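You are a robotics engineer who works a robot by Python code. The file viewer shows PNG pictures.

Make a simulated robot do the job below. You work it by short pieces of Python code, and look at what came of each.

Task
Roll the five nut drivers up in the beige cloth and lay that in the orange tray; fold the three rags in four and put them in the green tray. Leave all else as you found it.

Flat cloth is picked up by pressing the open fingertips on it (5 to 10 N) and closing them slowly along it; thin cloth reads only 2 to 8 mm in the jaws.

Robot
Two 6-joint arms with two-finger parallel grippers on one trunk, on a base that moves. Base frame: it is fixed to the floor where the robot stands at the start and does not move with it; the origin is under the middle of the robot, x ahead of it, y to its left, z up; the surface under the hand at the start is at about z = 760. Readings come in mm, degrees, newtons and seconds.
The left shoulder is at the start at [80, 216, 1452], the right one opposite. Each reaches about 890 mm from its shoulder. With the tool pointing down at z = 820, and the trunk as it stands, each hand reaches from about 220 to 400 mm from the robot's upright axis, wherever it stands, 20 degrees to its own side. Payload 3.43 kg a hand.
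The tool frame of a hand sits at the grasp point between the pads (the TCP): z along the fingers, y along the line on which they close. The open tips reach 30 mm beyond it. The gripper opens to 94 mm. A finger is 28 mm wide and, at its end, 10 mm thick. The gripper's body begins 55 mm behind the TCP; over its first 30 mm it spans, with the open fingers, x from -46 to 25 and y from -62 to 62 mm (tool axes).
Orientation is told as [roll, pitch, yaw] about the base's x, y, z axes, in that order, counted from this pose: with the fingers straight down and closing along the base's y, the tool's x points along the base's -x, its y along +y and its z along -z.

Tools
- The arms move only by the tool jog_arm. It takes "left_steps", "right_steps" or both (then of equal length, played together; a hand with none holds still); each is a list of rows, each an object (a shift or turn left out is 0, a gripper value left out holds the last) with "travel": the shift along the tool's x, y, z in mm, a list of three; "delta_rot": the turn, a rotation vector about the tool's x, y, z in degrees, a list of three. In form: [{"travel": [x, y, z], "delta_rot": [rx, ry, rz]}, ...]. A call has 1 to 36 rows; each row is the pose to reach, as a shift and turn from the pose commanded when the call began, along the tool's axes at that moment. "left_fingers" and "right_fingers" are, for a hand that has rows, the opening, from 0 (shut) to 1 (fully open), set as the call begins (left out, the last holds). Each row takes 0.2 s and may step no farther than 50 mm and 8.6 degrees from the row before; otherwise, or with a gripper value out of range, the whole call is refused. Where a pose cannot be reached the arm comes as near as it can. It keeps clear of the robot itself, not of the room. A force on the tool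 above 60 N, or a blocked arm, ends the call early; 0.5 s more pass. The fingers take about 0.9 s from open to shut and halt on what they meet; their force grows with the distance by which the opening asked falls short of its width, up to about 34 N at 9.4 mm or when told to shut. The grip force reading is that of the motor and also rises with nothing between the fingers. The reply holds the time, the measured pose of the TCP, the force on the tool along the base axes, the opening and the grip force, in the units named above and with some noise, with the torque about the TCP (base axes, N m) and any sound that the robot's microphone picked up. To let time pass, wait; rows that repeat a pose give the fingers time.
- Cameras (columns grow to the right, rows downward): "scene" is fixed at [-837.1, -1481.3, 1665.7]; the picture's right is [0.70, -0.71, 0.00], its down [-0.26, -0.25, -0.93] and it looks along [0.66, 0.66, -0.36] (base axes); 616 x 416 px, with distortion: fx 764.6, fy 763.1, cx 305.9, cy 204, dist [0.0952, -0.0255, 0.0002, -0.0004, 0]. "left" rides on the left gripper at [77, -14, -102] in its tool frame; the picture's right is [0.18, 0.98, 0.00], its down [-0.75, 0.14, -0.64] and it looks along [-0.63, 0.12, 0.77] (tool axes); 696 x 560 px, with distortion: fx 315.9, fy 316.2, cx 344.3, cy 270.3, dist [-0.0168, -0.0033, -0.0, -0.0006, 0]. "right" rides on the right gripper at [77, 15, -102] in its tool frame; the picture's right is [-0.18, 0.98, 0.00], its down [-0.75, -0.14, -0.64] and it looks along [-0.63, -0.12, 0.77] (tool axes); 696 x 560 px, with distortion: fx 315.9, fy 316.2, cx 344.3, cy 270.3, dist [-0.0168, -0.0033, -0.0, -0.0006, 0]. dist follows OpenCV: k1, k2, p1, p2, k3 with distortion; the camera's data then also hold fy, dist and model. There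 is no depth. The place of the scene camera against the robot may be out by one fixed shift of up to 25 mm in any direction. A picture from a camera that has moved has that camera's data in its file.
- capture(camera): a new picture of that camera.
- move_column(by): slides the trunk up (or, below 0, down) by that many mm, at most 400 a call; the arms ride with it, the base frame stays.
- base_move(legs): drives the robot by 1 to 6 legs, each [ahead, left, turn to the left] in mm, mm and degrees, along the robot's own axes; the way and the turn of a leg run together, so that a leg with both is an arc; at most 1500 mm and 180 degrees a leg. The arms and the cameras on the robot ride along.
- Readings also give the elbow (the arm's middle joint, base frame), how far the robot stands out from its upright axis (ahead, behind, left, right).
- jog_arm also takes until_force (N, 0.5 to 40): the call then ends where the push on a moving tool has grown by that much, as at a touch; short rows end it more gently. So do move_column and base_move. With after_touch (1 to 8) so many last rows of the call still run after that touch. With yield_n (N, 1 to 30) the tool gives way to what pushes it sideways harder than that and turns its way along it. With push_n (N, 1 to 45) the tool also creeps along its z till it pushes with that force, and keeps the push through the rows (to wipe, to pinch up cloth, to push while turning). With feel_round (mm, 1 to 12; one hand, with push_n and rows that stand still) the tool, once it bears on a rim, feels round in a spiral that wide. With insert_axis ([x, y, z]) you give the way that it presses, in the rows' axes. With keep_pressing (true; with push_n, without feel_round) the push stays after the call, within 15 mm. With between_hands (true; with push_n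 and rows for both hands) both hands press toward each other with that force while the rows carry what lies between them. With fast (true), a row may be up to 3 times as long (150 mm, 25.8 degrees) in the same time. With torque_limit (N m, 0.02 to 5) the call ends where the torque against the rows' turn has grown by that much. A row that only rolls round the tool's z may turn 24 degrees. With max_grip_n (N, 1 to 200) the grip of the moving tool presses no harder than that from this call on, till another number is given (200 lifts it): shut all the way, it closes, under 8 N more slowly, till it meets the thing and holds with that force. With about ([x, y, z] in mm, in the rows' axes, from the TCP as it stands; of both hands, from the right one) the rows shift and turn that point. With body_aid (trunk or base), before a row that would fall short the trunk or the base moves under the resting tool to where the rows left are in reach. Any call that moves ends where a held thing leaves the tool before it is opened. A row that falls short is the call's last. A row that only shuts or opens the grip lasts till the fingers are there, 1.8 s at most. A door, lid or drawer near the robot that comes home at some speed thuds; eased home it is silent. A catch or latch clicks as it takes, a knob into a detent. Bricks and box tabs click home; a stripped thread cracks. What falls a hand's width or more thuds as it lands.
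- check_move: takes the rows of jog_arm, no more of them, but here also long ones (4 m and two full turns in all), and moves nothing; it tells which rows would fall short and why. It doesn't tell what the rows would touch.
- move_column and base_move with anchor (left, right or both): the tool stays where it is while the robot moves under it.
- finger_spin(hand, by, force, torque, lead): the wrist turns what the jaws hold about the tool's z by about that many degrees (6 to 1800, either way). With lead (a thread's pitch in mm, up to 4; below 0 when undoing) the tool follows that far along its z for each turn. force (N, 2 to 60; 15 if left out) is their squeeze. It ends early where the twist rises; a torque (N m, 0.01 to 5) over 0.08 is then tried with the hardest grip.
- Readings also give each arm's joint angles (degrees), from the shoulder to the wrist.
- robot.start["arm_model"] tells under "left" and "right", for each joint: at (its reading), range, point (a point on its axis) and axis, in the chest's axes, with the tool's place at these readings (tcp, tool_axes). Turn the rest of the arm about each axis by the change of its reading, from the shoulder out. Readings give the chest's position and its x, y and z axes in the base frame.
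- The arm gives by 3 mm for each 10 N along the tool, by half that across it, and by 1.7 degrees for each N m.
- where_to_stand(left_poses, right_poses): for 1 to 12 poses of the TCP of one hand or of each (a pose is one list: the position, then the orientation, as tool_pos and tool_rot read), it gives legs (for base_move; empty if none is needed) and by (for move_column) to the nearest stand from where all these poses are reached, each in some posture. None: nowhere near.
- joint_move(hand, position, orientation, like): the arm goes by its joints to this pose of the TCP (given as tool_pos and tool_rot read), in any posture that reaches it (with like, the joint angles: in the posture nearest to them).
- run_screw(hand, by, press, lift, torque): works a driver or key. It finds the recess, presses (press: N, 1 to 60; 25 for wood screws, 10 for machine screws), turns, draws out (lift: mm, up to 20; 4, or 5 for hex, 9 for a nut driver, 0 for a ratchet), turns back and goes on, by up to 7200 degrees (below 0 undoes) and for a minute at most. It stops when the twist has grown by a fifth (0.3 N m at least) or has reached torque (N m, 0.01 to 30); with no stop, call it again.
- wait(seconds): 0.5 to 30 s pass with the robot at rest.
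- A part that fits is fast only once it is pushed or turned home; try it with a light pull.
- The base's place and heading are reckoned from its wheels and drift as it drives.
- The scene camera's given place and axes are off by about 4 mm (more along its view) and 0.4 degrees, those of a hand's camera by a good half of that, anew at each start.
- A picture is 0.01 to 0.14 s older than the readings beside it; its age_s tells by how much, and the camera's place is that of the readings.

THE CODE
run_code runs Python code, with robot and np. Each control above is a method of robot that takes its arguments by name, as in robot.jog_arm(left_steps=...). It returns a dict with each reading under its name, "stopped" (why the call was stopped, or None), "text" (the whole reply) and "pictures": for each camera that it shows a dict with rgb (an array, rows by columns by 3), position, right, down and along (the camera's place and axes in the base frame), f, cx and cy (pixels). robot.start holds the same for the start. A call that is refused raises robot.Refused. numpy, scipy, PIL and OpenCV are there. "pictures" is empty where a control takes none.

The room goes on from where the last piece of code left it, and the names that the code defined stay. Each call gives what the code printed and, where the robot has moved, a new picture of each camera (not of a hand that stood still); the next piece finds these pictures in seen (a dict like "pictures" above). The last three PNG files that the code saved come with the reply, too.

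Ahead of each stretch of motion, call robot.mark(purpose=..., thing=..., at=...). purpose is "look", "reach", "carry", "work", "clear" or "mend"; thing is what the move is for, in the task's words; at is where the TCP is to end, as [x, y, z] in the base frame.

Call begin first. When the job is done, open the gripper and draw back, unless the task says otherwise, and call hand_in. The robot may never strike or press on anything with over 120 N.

Request:
begin()

```text
The code runs in /workdir/runs/start0.
time: 0.0
left_tool_pos: [532.2, 205.2, 927.4]
left_tool_rot: [0.0, 0.0, -0.1]
left_ft_force: [0.0, 0.0, 0.0]
left_ft_torque: [0.0, 0.0, 0.0]
left_grip_width: 94.0
left_gripper_force: 0.1
left_joint angles: [-1.3, 15.6, 0.0, 84.7, 0.0, -100.3, 1.2]
left_elbow: [213.0, 213.0, 1113.0]
right_tool_pos: [406.5, -216.0, 985.4]
right_tool_rot: [0.1, -0.2, 0.0]
right_ft_force: [0.0, 0.0, 0.0]
right_ft_torque: [0.0, 0.0, 0.0]
right_grip_width: 94.0
right_gripper_force: 0.0
right_joint angles: [0.1, -2.3, 0.0, 117.6, 0.1, -115.1, -0.1]
right_elbow: [103.0, -216.0, 1088.0]
trunk travel left (down, up): [-783.0, 57.0]
robot x, y, heading: [-1.5, 0.6, 0.0]
stands out: [580.0, 330.0, 300.0, 300.0]
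chest position: [0.3, -0.0, 1451.5]
chest axes: [[1.0, 0.0, -0.0002], [0.0, 1.0, 0.0], [0.0002, 0.0, 1.0]]
at 0 s; pictures: scene, right, left
```

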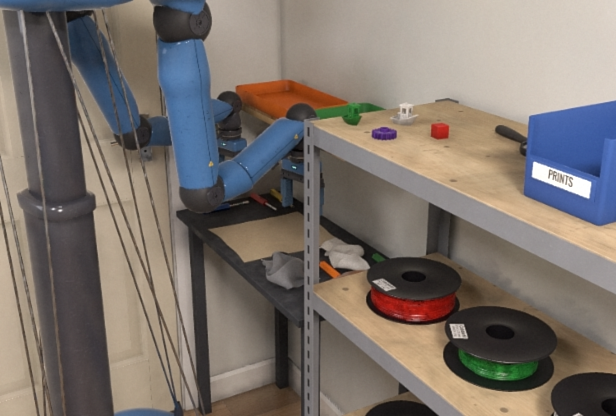

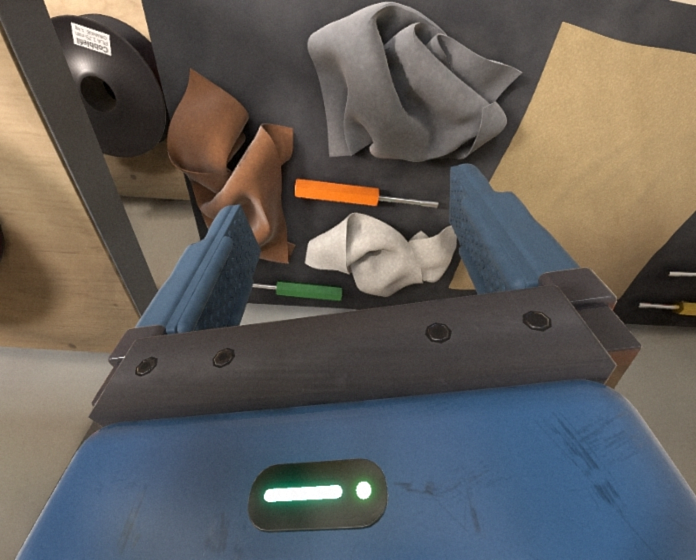

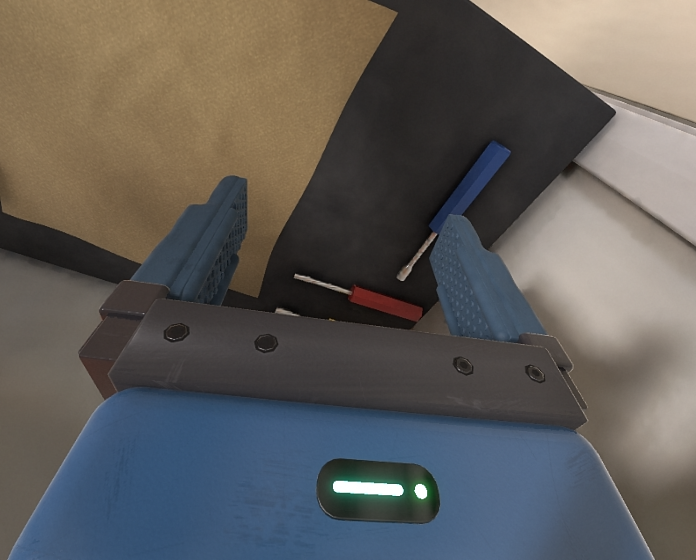

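```python
import json, os
from PIL import Image
s=robot.start
for k,v in s.items():
    if k!='pictures': print(k, v)
for c,p in s['pictures'].items():
    print(c,{k:v for k,v in p.items() if k!='rgb'})
print(os.getcwd(), os.listdir('.'))
im=Image.fromarray(s['pictures']['scene']['rgb']).crop((150,50,450,350)).resize((1200,1200),Image.LANCZOS); im.save('a.png')
print([m for m in dir(robot) if not m.startswith('_')])
```

```text
stopped None
text time: 0.0
left_tool_pos: [532.2, 205.2, 927.4]
left_tool_rot: [0.0, 0.0, -0.1]
left_ft_force: [0.0, 0.0, 0.0]
left_ft_torque: [0.0, 0.0, 0.0]
left_grip_width: 94.0
left_gripper_force: 0.1
left_joint angles: [-1.3, 15.6, 0.0, 84.7, 0.0, -100.3, 1.2]
left_elbow: [213.0, 213.0, 1113.0]
right_tool_pos: [406.5, -216.0, 985.4]
right_tool_rot: [0.1, -0.2, 0.0]
right_ft_force: [0.0, 0.0, 0.0]
right_ft_torque: [0.0, 0.0, 0.0]
right_grip_width: 94.0
right_gripper_force: 0.0
right_joint angles: [0.1, -2.3, 0.0, 117.6, 0.1, -115.1, -0.1]
right_elbow: [103.0, -216.0, 1088.0]
trunk travel left (down, up): [-783.0, 57.0]
robot x, y, heading: [-1.5, 0.6, 0.0]
stands out: [580.0, 330.0, 300.0, 300.0]
chest position: [0.3, -0.0, 1451.5]
chest axes: [[1.0, 0.0, -0.0002], [0.0, 1.0, 0.0], [0.0002, 0.0, 1.0]]
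time 0.0
left_tool_pos [532.2, 205.2, 927.4]
left_tool_rot [0.0, 0.0, -0.1]
left_ft_force [0.0, 0.0, 0.0]
left_ft_torque [0.0, 0.0, 0.0]
left_grip_width 94.0
left_gripper_force 0.1
left_joint angles [-1.3, 15.6, 0.0, 84.7, 0.0, -100.3, 1.2]
left_elbow [213.0, 213.0, 1113.0]
right_tool_pos [406.5, -216.0, 985.4]
right_tool_rot [0.1, -0.2, 0.0]
right_ft_force [0.0, 0.0, 0.0]
right_ft_torque [0.0, 0.0, 0.0]
right_grip_width 94.0
right_gripper_force 0.0
right_joint angles [0.1, -2.3, 0.0, 117.6, 0.1, -115.1, -0.1]
right_elbow [103.0, -216.0, 1088.0]
trunk travel left (down, up) [-783.0, 57.0]
robot x, y, heading [-1.5, 0.6, 0.0]
stands out [580.0, 330.0, 300.0, 300.0]
chest position [0.3, -0.0, 1451.5]
chest axes [[1.0, 0.0, -0.0002], [0.0, 1.0, 0.0], [0.0002, 0.0, 1.0]]
arm_model {'left': {'at': [-1.3, 15.58, 0.0, 84.69, 0.05, -100.26, 1.19], 'range': [[-107.0, 107.0], [-66.0, 124.0], [0.0, 0.0], [2.0, 147.0], [-164.0, 164.0], [-115.0, 115.0], [-172.0, 172.0]], 'point': [[79.7, 215.6, 102.1], [79.7, 215.6, 0.2], [108.9, 215.0, -104.5], [212.8, 212.6, -338.9], [319.3, 210.2, -357.2], [531.7, 205.3, -318.6], [531.8, 205.3, -388.6]], 'axis': [[-0.0002, 0.0, 1.0], [-0.0227, -0.9997, 0.0], [0.0, 0.0, 0.0], [-0.0227, -0.9997, 0.0], [-0.9837, 0.0224, -0.1785], [-0.0229, -0.9997, 0.0008], [-0.0003, 0.0008, 1.0]], 'slides': [False, False, False, False, False, False, False], 'tcp': [531.8, 205.2, -523.6], 'tool_axes': [[-1.0, 0.0021, -0.0003], [0.0021, 1.0, -0.0008], [0.0003, -0.0008, -1.0]]}, 'right': {'at': [0.1, -2.26, 0.0, 117.64, 0.06, -115.14, -0.06], 'range': [[-107.0, 107.0], [-66.0, 124.0], [0.0, 0.0], [2.0, 147.0], [-164.0, 164.0], [-115.0, 115.0], [-172.0, 172.0]], 'point': [[79.7, -215.6, 102.1], [79.7, -215.6, 0.2], [75.4, -215.6, -108.4], [102.5, -215.7, -363.4], [210.1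, -215.8, -353.3], [405.2, -216.2, -260.7], [405.5, -216.1, -330.7]], 'axis': [[0.0002, 0.0, -1.0], [-0.0017, -1.0, 0.0], [0.0, 0.0, 0.0], [-0.0017, -1.0, 0.0], [0.9034, -0.0015, 0.4287], [-0.0012, -1.0, -0.001], [0.0043, 0.001, -1.0]], 'slides': [False, False, False, False, False, False, False], 'tcp': [406.1, -216.0, -465.7], 'tool_axes': [[-1.0, 0.0002, -0.0043], [0.0002, 1.0, 0.001], [0.0043, 0.001, -1.0]]}}
scene {'position': array([ -837.1, -1481.3,  1665.7]), 'right': array([ 0.7022, -0.712 ,  0.    ]), 'down': array([-0.2557, -0.2522, -0.9333]), 'along': array([ 0.6645,  0.6553, -0.3591]), 'f': 764.6, 'cx': 305.9, 'cy': 204.0, 'fy': 763.1, 'dist': array([ 0.0952, -0.0255,  0.0002, -0.0004,  0.    ]), 'model': 'radial', 'age_s': 0.098}
right {'position': array([ 328.3, -201.6, 1086.5]), 'right': array([0.1833, 0.9831, 0.0024]), 'down': array([ 0.7512, -0.1417,  0.6446]), 'along': array([ 0.634 , -0.1163, -0.7645]), 'f': 315.9, 'cx': 344.3, 'cy': 270.3, 'fy': 316.2, 'dist': array([-0.0168, -0.0033, -0.    , -0.0006,  0.    ]), 'model': 'radial', 'age_s': 0.113}
left {'position': array([ 456. ,  190.9, 1029.6]), 'right': array([-0.1831,  0.9831,  0.    ]), 'down': array([0.7539, 0.1404, 0.6419]), 'along': array([ 0.6309,  0.1176, -0.7668]), 'f': 315.9, 'cx': 344.3, 'cy': 270.3, 'fy': 316.2, 'dist': array([-0.0168, -0.0033, -0.    , -0.0006,  0.    ]), 'model': 'radial', 'age_s': 0.102}
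/workdir/runs/start0 ['now.json', '.link', '.new', '.mark', '.shown', 'printed.txt', 'pics']
['Refused', 'start']
at 0 s; pictures: a.png
```

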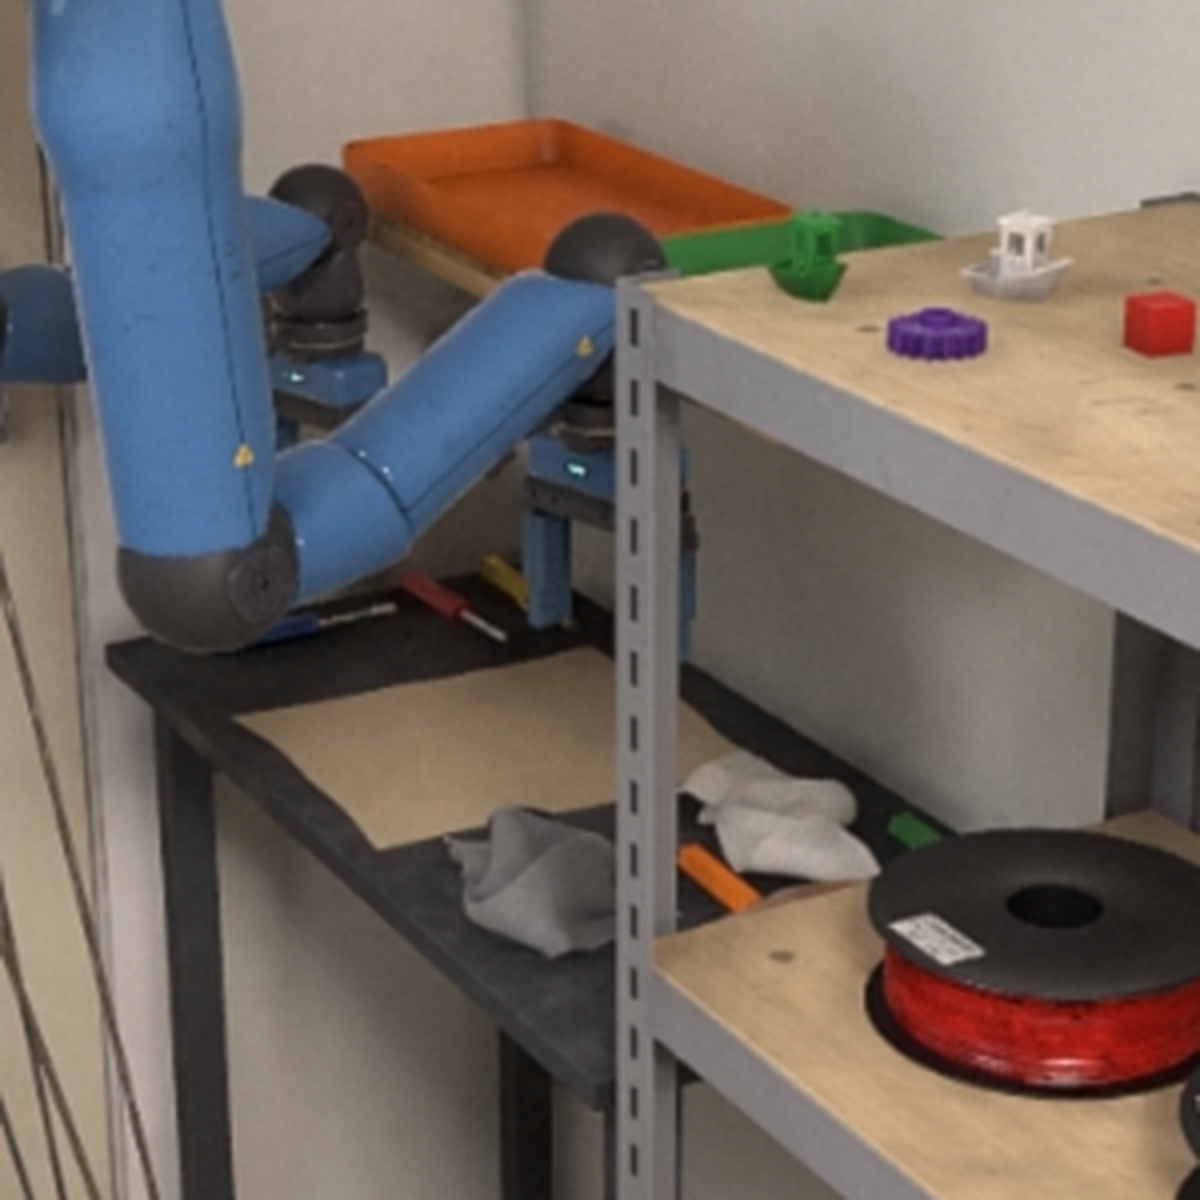

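```python
import cv2
from scipy.spatial.transform import Rotation as Rot
def Kd(p): return np.array([[p['f'],0,p['cx']],[0,p['fy'],p['cy']],[0,0,1.]]), np.array(p['dist'],float)
def ray(p,u,v):
    K,d=Kd(p)
    n=cv2.undistortPoints(np.array([[[u,v]]],float),K,d)[0,0]
    r=n[0]*np.array(p['right'])+n[1]*np.array(p['down'])+np.array(p['along'])
    return r/np.linalg.norm(r)
def onz(p,u,v,z=760):
    r=ray(p,u,v); o=np.array(p['position'],float)
    return o+r*(z-o[2])/r[2]
def proj(p,P):
    P=np.asarray(P,float); sh=P.shape[:-1]
    Q=P.reshape(-1,3)-np.array(p['position'])
    x=Q@np.array(p['right']);y=Q@np.array(p['down']);z=Q@np.array(p['along'])
    bad=z<1
    z=np.where(bad,1,z)
    x=x/z;y=y/z;k1,k2,p1,p2,k3=p['dist']
    r2=x*x+y*y; f=1+k1*r2+k2*r2*r2
    u=p['f']*(x*f+2*p1*x*y+p2*(r2+2*x*x))+p['cx']; v=p['fy']*(y*f+p1*(r2+2*y*y)+2*p2*x*y)+p['cy']
    bad|=r2>3.5
    u[bad]=-1e4;v[bad]=-1e4
    return np.stack([u,v],-1).reshape(*sh,2)
def tri(*obs):
    A=np.zeros((3,3));b=np.zeros(3)
    for p,u,v in obs:
        r=ray(p,u,v);M=np.eye(3)-np.outer(r,r);A+=M;b+=M@np.array(p['position'])
    X=np.linalg.solve(A,b)
    return X,[round(float(np.linalg.norm(proj(p,X)-[u,v])),1) for p,u,v in obs]
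def ortho(p,z=760,xr=(250,850),yr=(-550,550),sc=1.3,grid=50,name=None,gain=1.0):
    # picture: up = +x, left = +y
    H=int((xr[1]-xr[0])*sc);W=int((yr[1]-yr[0])*sc)
    X=xr[1]-(np.arange(H)+.5)/sc; Y=yr[1]-(np.arange(W)+.5)/sc
    XX,YY=np.meshgrid(X,Y,indexing='ij')
    uv=proj(p,np.stack([XX,YY,np.full_like(XX,z)],-1)).astype(np.float32)
    im=cv2.remap(np.ascontiguousarray(p['rgb']),uv[...,0],uv[...,1],cv2.INTER_CUBIC)
    if gain!=1: im=(255*(im/255.)**(1/gain)).astype(np.uint8)
    if grid:
        ov=im.copy()
        for x in range(int(np.ceil(xr[0]/grid))*grid,int(xr[1])+1,grid):
            r=int((xr[1]-x)*sc);cv2.line(ov,(0,r),(W,r),(0,255,255),1)
        for y in range(int(np.ceil(yr[0]/grid))*grid,int(yr[1])+1,grid):
            c=int((yr[1]-y)*sc);cv2.line(ov,(c,0),(c,H),(0,255,255),1)
        im=cv2.addWeighted(im,.75,ov,.25,0)
        for x in range(int(np.ceil(xr[0]/grid))*grid,int(xr[1])+1,grid):
            r=int((xr[1]-x)*sc);cv2.putText(im,str(x),(2,r-2),0,.42,(255,255,0),1)
        for y in range(int(np.ceil(yr[0]/grid))*grid,int(yr[1])+1,grid):
            c=int((yr[1]-y)*sc);cv2.putText(im,str(y),(c+2,12),0,.42,(255,255,0),1)
    if name: Image.fromarray(im).save(name)
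    return im
def crop(p,box,k=3,name='c.png',gain=1.0):
    a=p['rgb']
    if gain!=1: a=(255*(a/255.)**(1/gain)).astype(np.uint8)
    Image.fromarray(a).crop(box).resize((int((box[2]-box[0])*k),int((box[3]-box[1])*k)),Image.BICUBIC).save(name)
P0=robot.start['pictures']
ortho(P0['right'],name='a.png');ortho(P0['left'],name='b.png');ortho(P0['scene'],name='c.png');
```

```text
at 0 s; pictures: a.png, b.png, c.png
```

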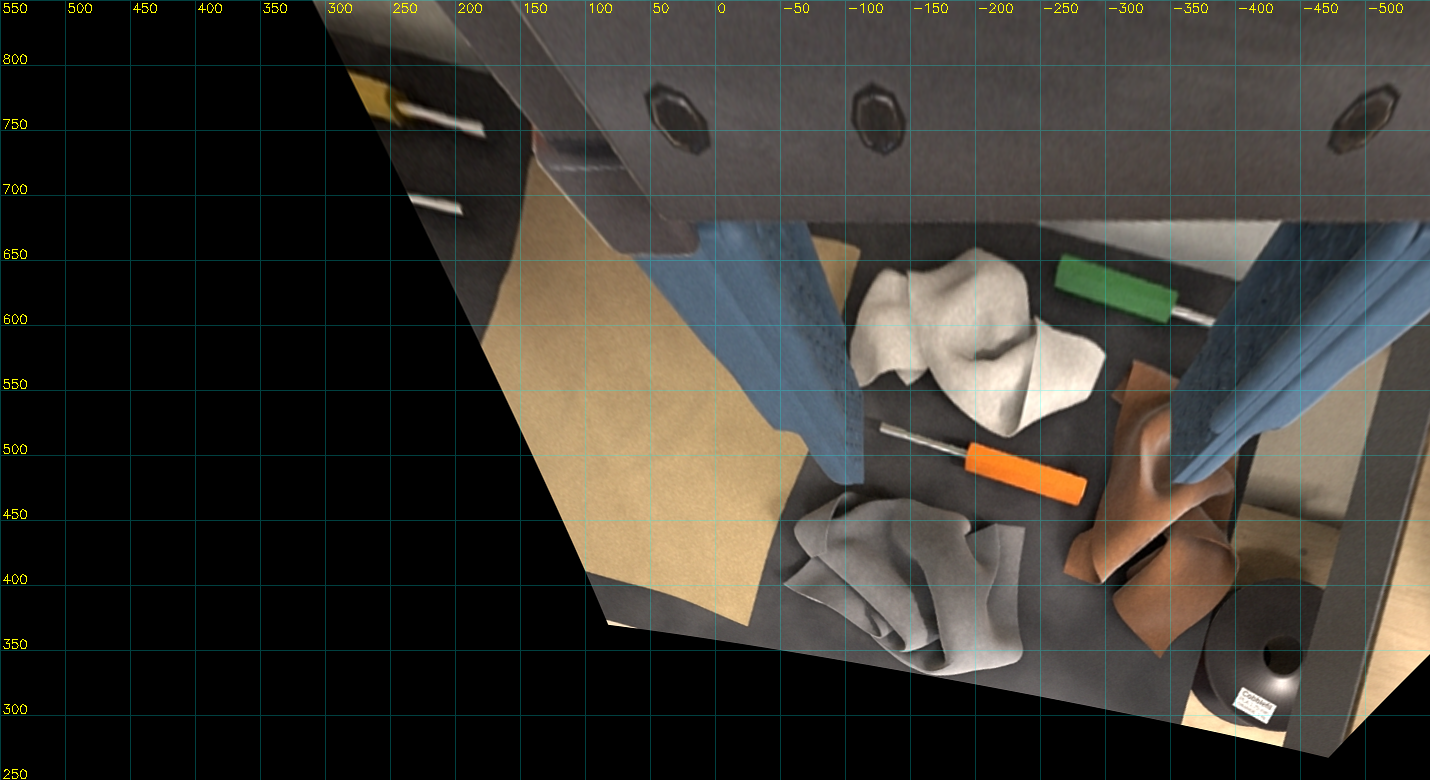

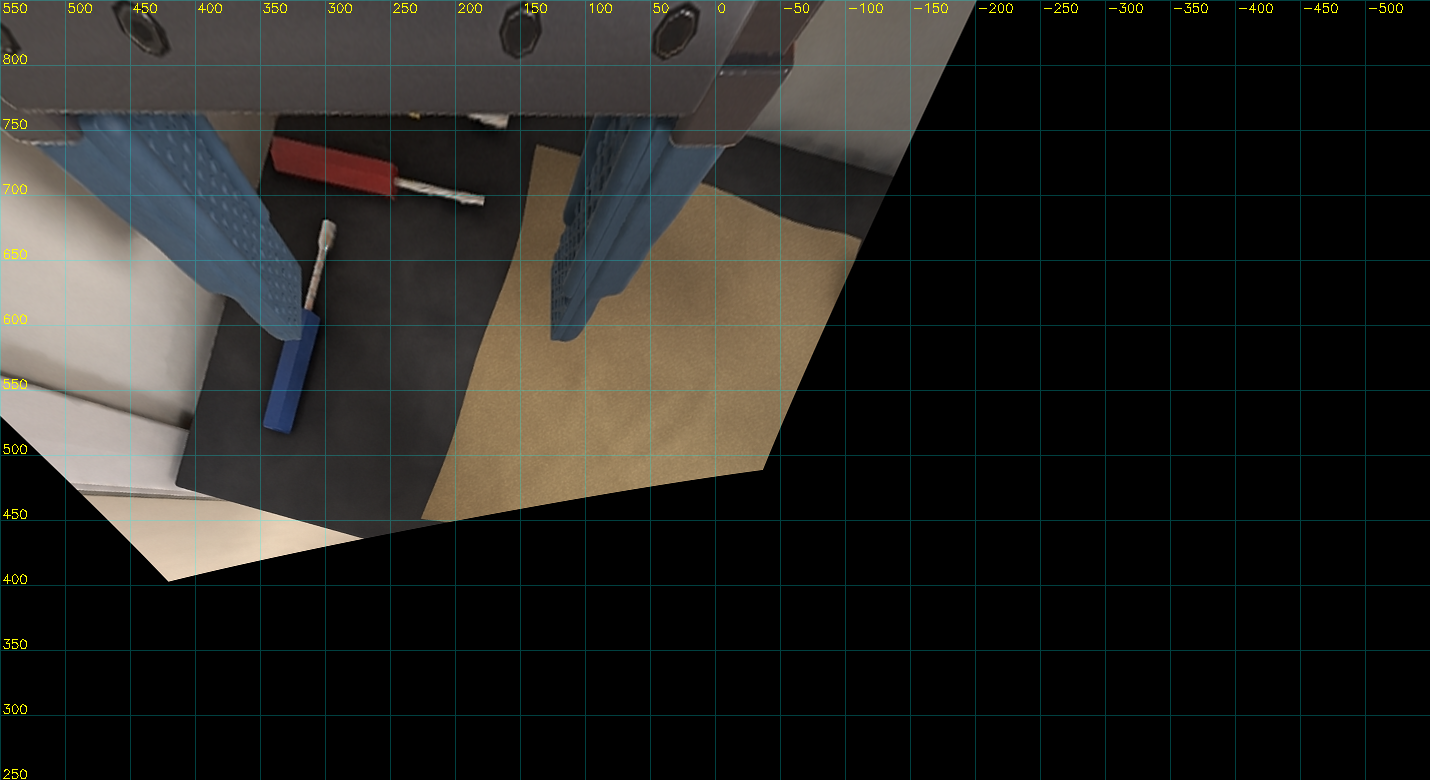

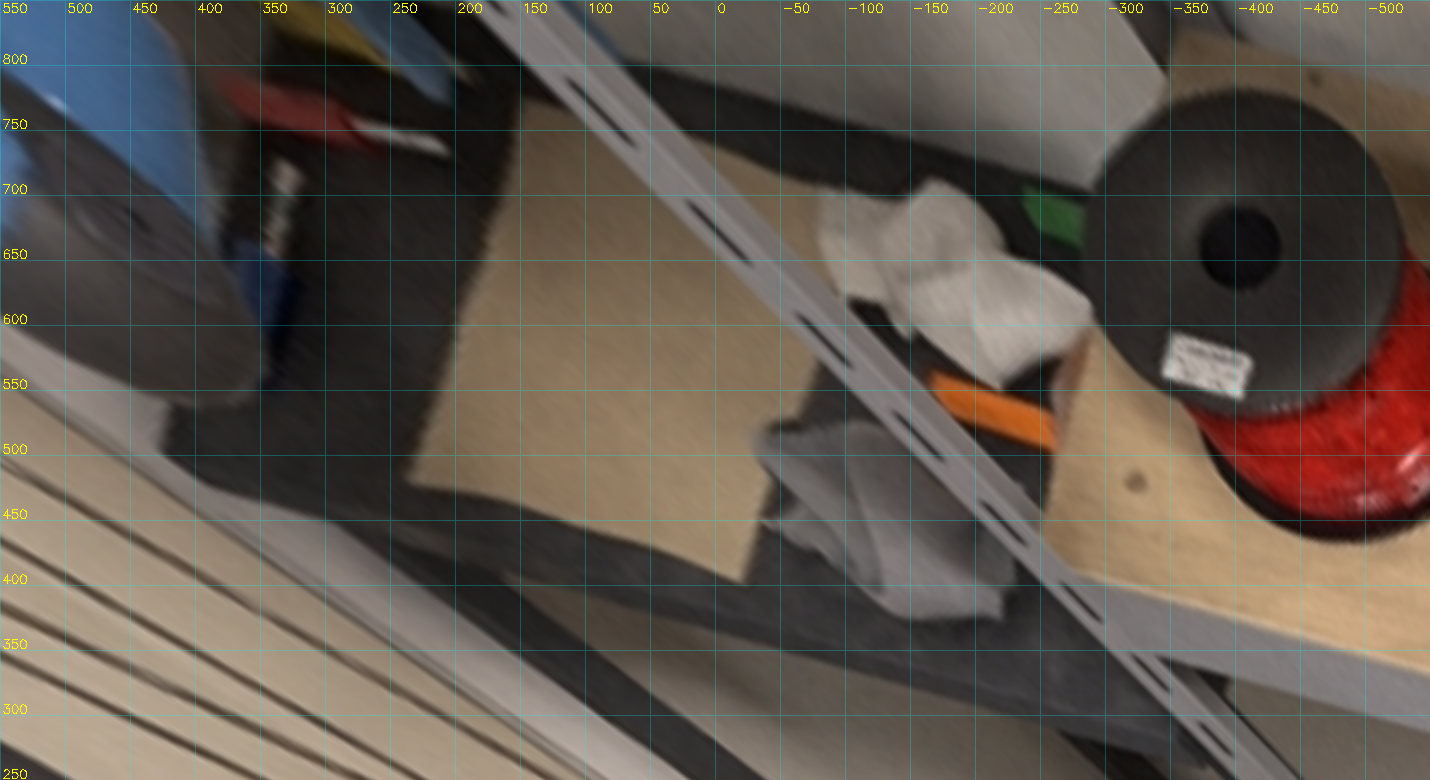

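```python
S,Rr,L=P0['scene'],P0['right'],P0['left']
th=np.radians(-15)
EU=np.array([np.cos(th),np.sin(th),0]);EV=np.array([-np.sin(th),np.cos(th),0]);EZ=np.array([0,0,1.])
TM=np.stack([EU,EV,EZ],1)
def W(u,v,z): return TM@np.array([u,v,z],float)
def T(P): return np.asarray(P,float)@TM
np.set_printoptions(precision=1,suppress=True,linewidth=160)
def onplane(p,u,v,axis,val):
    r=T(ray(p,u,v));o=T(p['position']);return o+r*(val-o[axis])/r[axis]
print('spool',[ (T(a),b) for a,b in [tri((S,414,277),(Rr,97,93))]])
print('cloth near right',[ (T(a),b) for a,b in [tri((S,244,262.5),(Rr,563,22))]])
print('cloth near left',[ (T(a),b) for a,b in [tri((S,208.5,229.5),(L,397,13))]])
print('table near left',[ (T(a),b) for a,b in [tri((S,176.5,212),(L,616,110))]])
print('cloth far left',[ (T(a),b) for a,b in [tri((S,297,211.5),(L,258,298))]])
print('cloth far right',[ (T(a),b) for a,b in [tri((Rr,448,288),(L,1,211))]])
print('red tip',[ (T(a),b) for a,b in [tri((Rr,670,274),(L,294,276),(S,276.5,209.5))]])
for U in (700,720,740,760):
    c=onplane(S,288.8,80,0,U);z=c[2]
    print(U,c,[onplane(S,*q,2,z) for q in [(236.3,87.5),(348.8,102),(365,103)]])
crop(S,(220,60,420,160),6,'a.png');crop(L,(400,0,696,400),3,'b.png');crop(Rr,(0,0,350,400),3,'c.png')
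```

```text
spool [(array([ 521.7, -356.8,  823.6]), [42.3, 109.3])]
cloth near right [(array([370.1,  54.8, 779.6]), [3.3, 15.6])]
cloth near left [(array([386.1, 330.1, 769.8]), [3.0, 15.6])]
table near left [(array([358.5, 506.7, 773.9]), [1.8, 9.7])]
cloth far left [(array([692.3, 324.9, 759.9]), [2.9, 7.8])]
cloth far right [(array([668.8,  63.4, 759.6]), [1.6, 2.3])]
red tip [(array([619.3, 348.3, 774.6]), [10.7, 4.0, 5.4])]
700 [ 700.   373.2 1181.1] [array([ 516.4,  357.9, 1181.1]), array([ 700.4,   42.4, 1181.1]), array([ 731.4,   10.6, 1181.1])]
720 [ 720.   409.1 1172.4] [array([ 533.1,  393.5, 1172.4]), array([ 720.4,   72.4, 1172.4]), array([ 752. ,   40.1, 1172.4])]
740 [ 740.   445.  1163.8] [array([ 549.8,  429.2, 1163.8]), array([ 740.4,  102.5, 1163.8]), array([ 772.5,   69.6, 1163.8])]
760 [ 760.   480.9 1155.2] [array([ 566.6,  464.8, 1155.2]), array([ 760.4,  132.5, 1155.2]), array([ 793.1,   99.1, 1155.2])]
at 0 s; pictures: a.png, b.png, c.png
```

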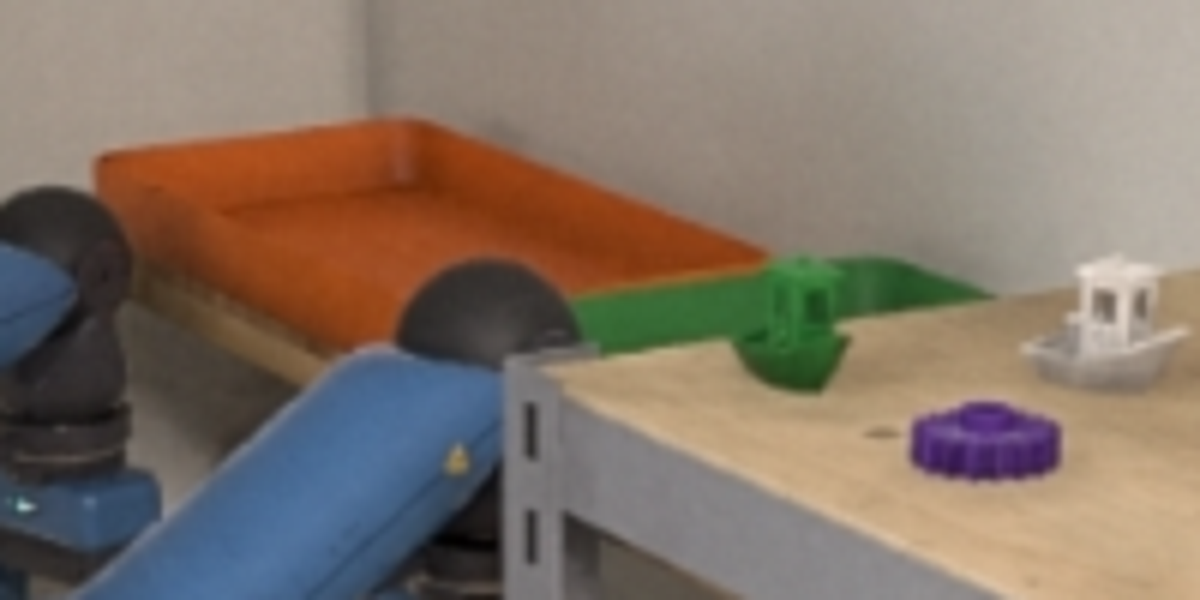

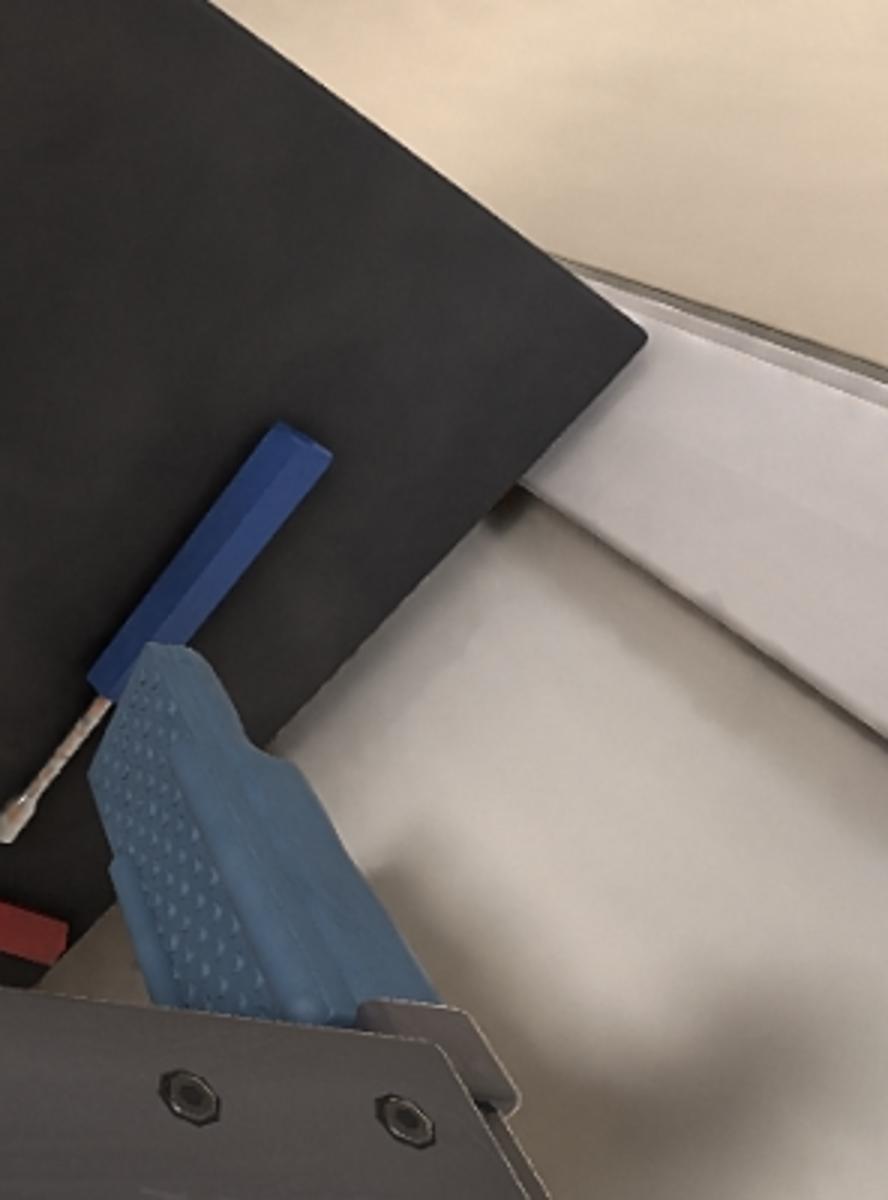

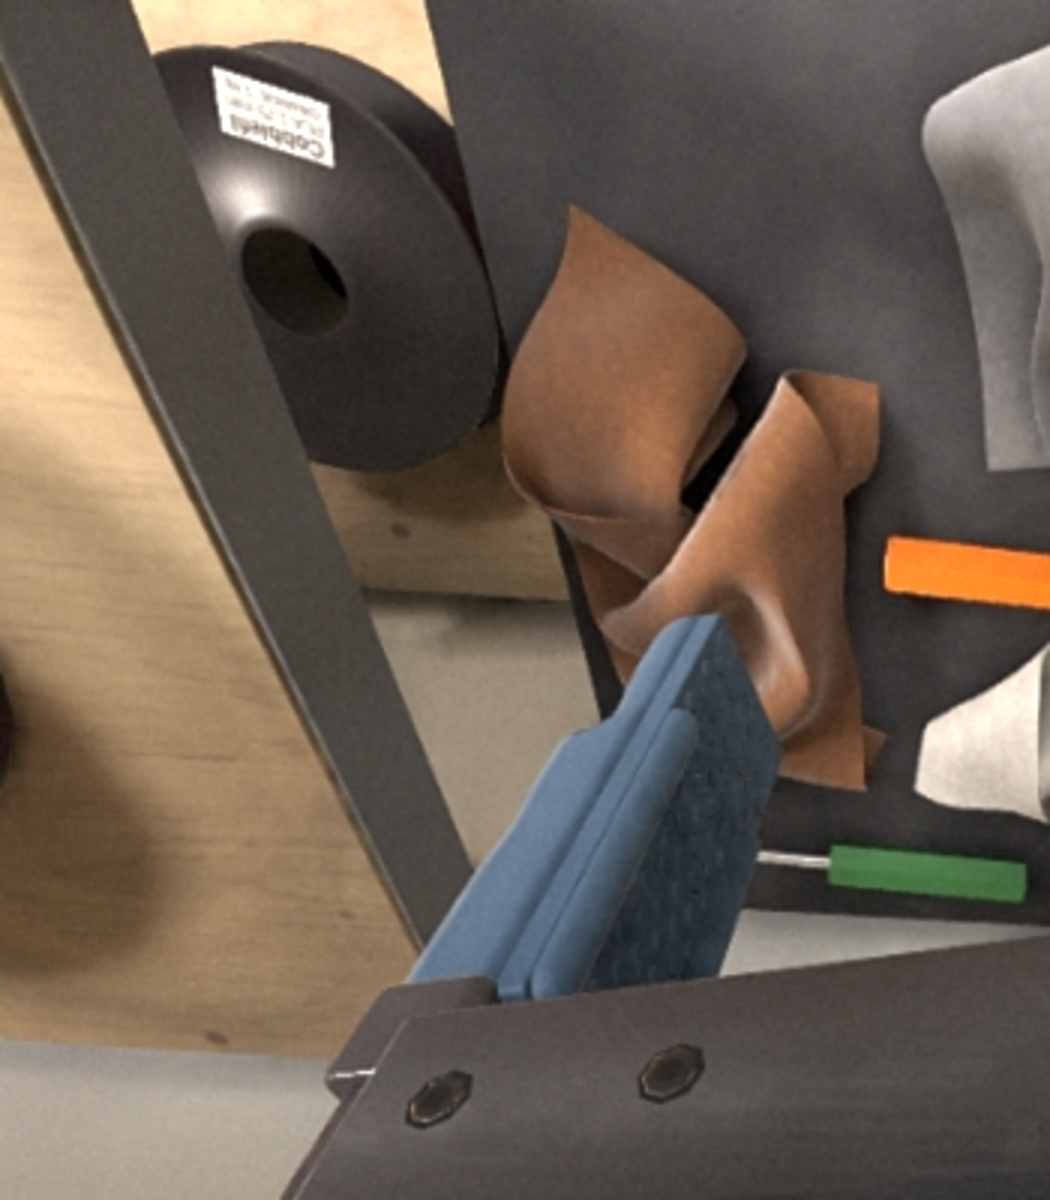

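```python
from scipy.optimize import least_squares
pts=[(onz(Rr,563,22),(244,262.5)),(onz(L,397,13),(208.5,229.5)),(onz(L,616,110),(176.5,212)),(onz(L,258,298),(297,211.5)),
     (onz(L,294,276,768),(276.5,209.5)),(onz(L,402,280,768),(248.5,202))]
def f(d):
    p=dict(S);p['position']=S['position']+d
    return np.concatenate([proj(p,X)-np.array(uv) for X,uv in pts]+[d/25])
r=least_squares(f,np.zeros(3));print(r.x,r.fun)
SH=r.x
def sc_(p): 
    q=dict(p);q['position']=np.array(S['position'])+SH;return q
S2=sc_(S)
for U in (700,720,740,760):
    c=onplane(S2,288.8,80,0,U);z=c[2]
    print(U,c,[onplane(S2,*q,2,z) for q in [(236.3,87.5),(348.8,102),(365,103)]])
print('wall corner',[onplane(S2,281.5,40,0,U) for U in (730,750,770)])
print('table front right?',T(onz(S2,300,322)))
crop(S,(0,200,400,416),3,'a.png',1.4);crop(S,(280,80,616,416),3,'b.png')
```

```text
[-15.6  10.5  -8.5] [-1.4  0.3  0.  -0.3  0.7 -1.   0.2  0.2  0.6  0.7  0.   0.1 -0.6  0.4 -0.3]
700 [ 700.   411.1 1164.9] [array([ 513.5,  395.6, 1164.9]), array([ 700.4,   75.1, 1164.9]), array([ 731.9,   42.9, 1164.9])]
720 [ 720.   447.  1156.3] [array([ 530.2,  431.2, 1156.3]), array([ 720.4,  105.2, 1156.3]), array([ 752.5,   72.3, 1156.3])]
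740 [ 740.   483.  1147.6] [array([ 546.9,  466.8, 1147.6]), array([ 740.4,  135.2, 1147.6]), array([ 773. ,  101.8, 1147.6])]
760 [ 760.   518.9 1139. ] [array([ 563.7,  502.5, 1139. ]), array([ 760.4,  165.2, 1139. ]), array([ 793.6,  131.3, 1139. ])]
wall corner [array([ 730. ,  510. , 1270.7]), array([ 750. ,  546.7, 1264.1]), array([ 770. ,  583.4, 1257.5])]
table front right? [ 337.4 -284.2  760. ]
at 0 s; pictures: a.png, b.png
```

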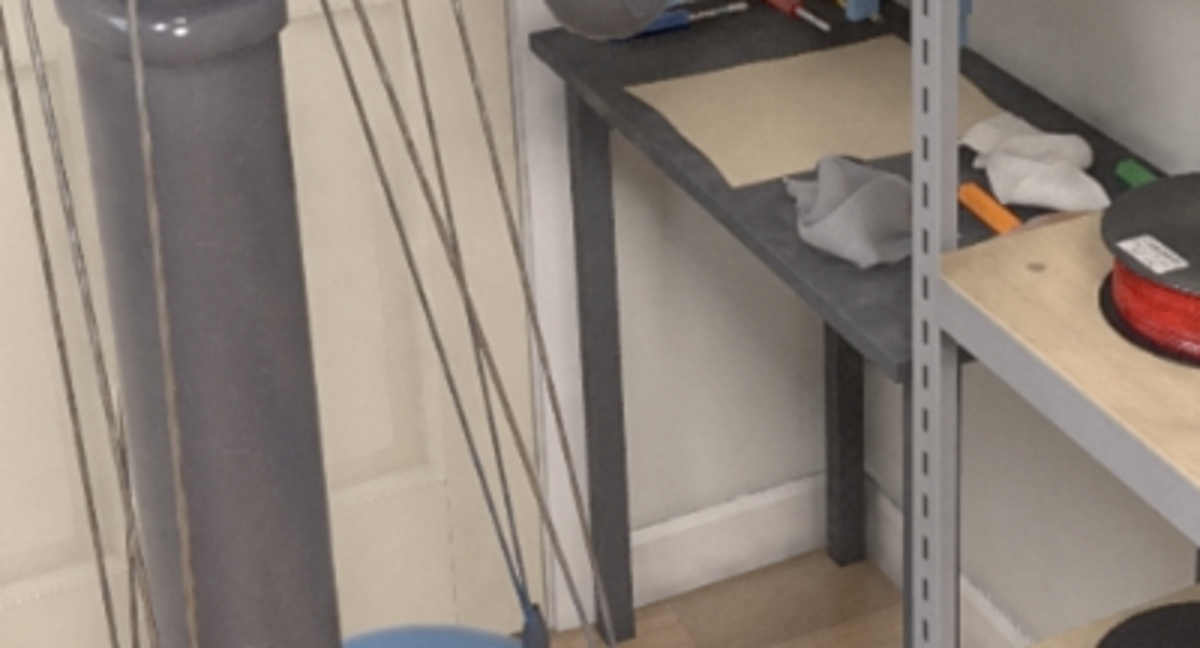

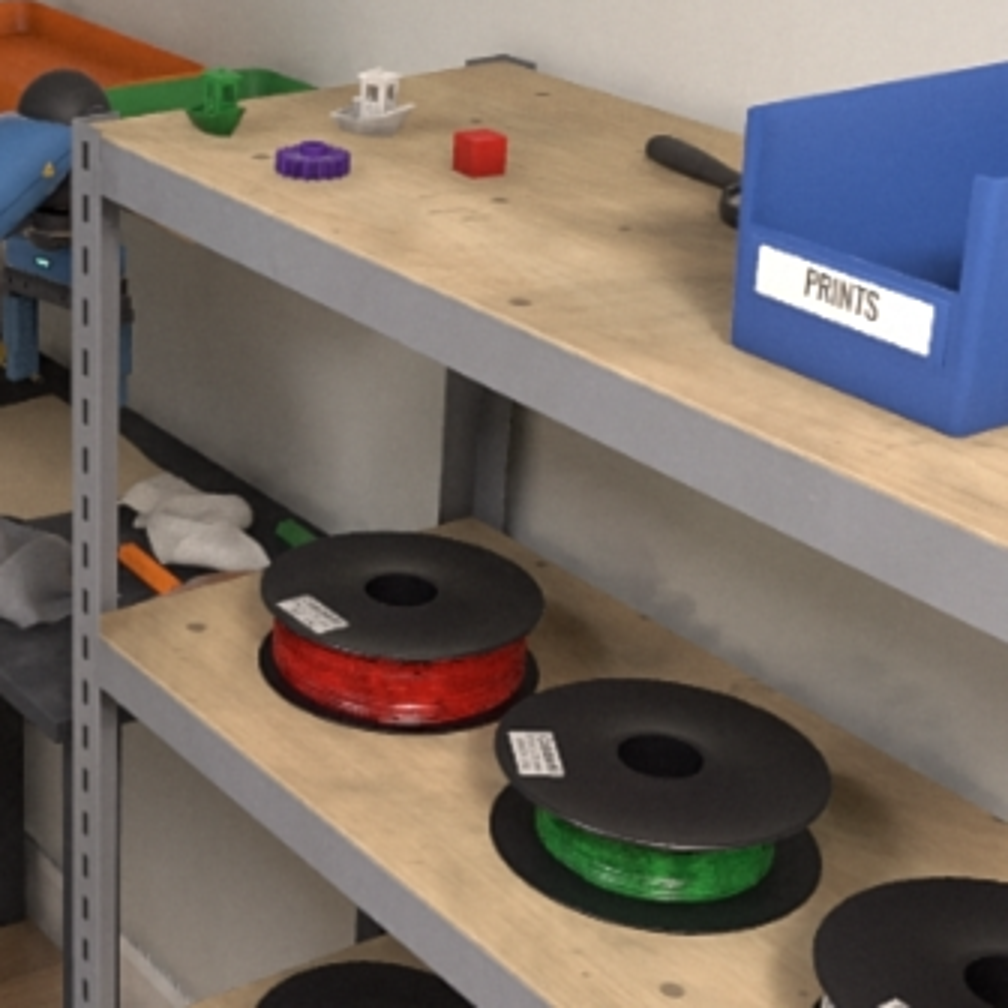

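```python
print('floor left wall',T(onz(S2,212,402,0)),T(onz(S2,274,383.5,0)),'back',T(onz(S2,290,386,0)),T(onz(S2,302,398,0)))
print('handle',[onplane(S2,146,153,1,v) for v in (480,510,540)])
print('left elbow px',proj(S2,[213,213,1113]),'left wrist',proj(S2,[532,205,1133]))
for U in (520,540,560): print('shelf under',U,onplane(S2,241.7,108.3,0,U),onplane(S2,270,124.2,0,U),'top',onplane(S2,242.5,102.5,0,U))
for U in (700,740): print('brown bit',onplane(S2,276,166,0,U))
for U in (720,740):
    c=onplane(S2,448,99,0,U);print('rack top',c,onplane(S2,305,121,2,c[2]),onplane(S2,616,253,2,c[2]))
    c=onplane(S2,440,253,0,U);print('rack mid',c,onplane(S2,313,285,2,c[2]))
print('rack rail in right cam',[onplane(Rr,*q,2,870) for q in [(0,22),(135,315)]])
crop(S,(110,90,310,230),6,'a.png',1.4)
```

```text
floor left wall [442.9 534.1   0. ] [687.7 520.9   0. ] back [731.3 476.7   0. ] [732.5 389.9   0. ]
handle [array([251.7, 480. , 980.3]), array([261.5, 510. , 970.7]), array([271.3, 540. , 961.2])]
left elbow px [133.2 131.6] left wrist [229.2 104.3]
shelf under 520 [ 520.   377.  1105.2] [ 520.   197.9 1098.3] top [ 520.   370.3 1124.2]
shelf under 540 [ 540.   419.  1093.8] [ 540.   236.1 1086.7] top [ 540.   412.1 1113.1]
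shelf under 560 [ 560.   460.9 1082.3] [ 560.   274.3 1075.1] top [ 560.   453.8 1102. ]
brown bit [700.  504.  858.8]
brown bit [740.  579.1 830.9]
rack top [ 720.  -306.6 1247.6] [ 337.4 -307.6 1247.6] [  346.2 -1070.3  1247.6]
rack mid [ 720.  -316.4  860.6] [ 358.8 -306.8  860.6]
rack top [ 740.  -283.6 1240.5] [ 350.8 -284.7 1240.5] [  359.7 -1060.5  1240.5]
rack mid [ 740.  -293.6  846.9] [ 372.6 -283.8  846.9]
rack rail in right cam [array([ 386.7, -298.7,  870. ]), array([ 627. , -304.2,  870. ])]
at 0 s; pictures: a.png
```

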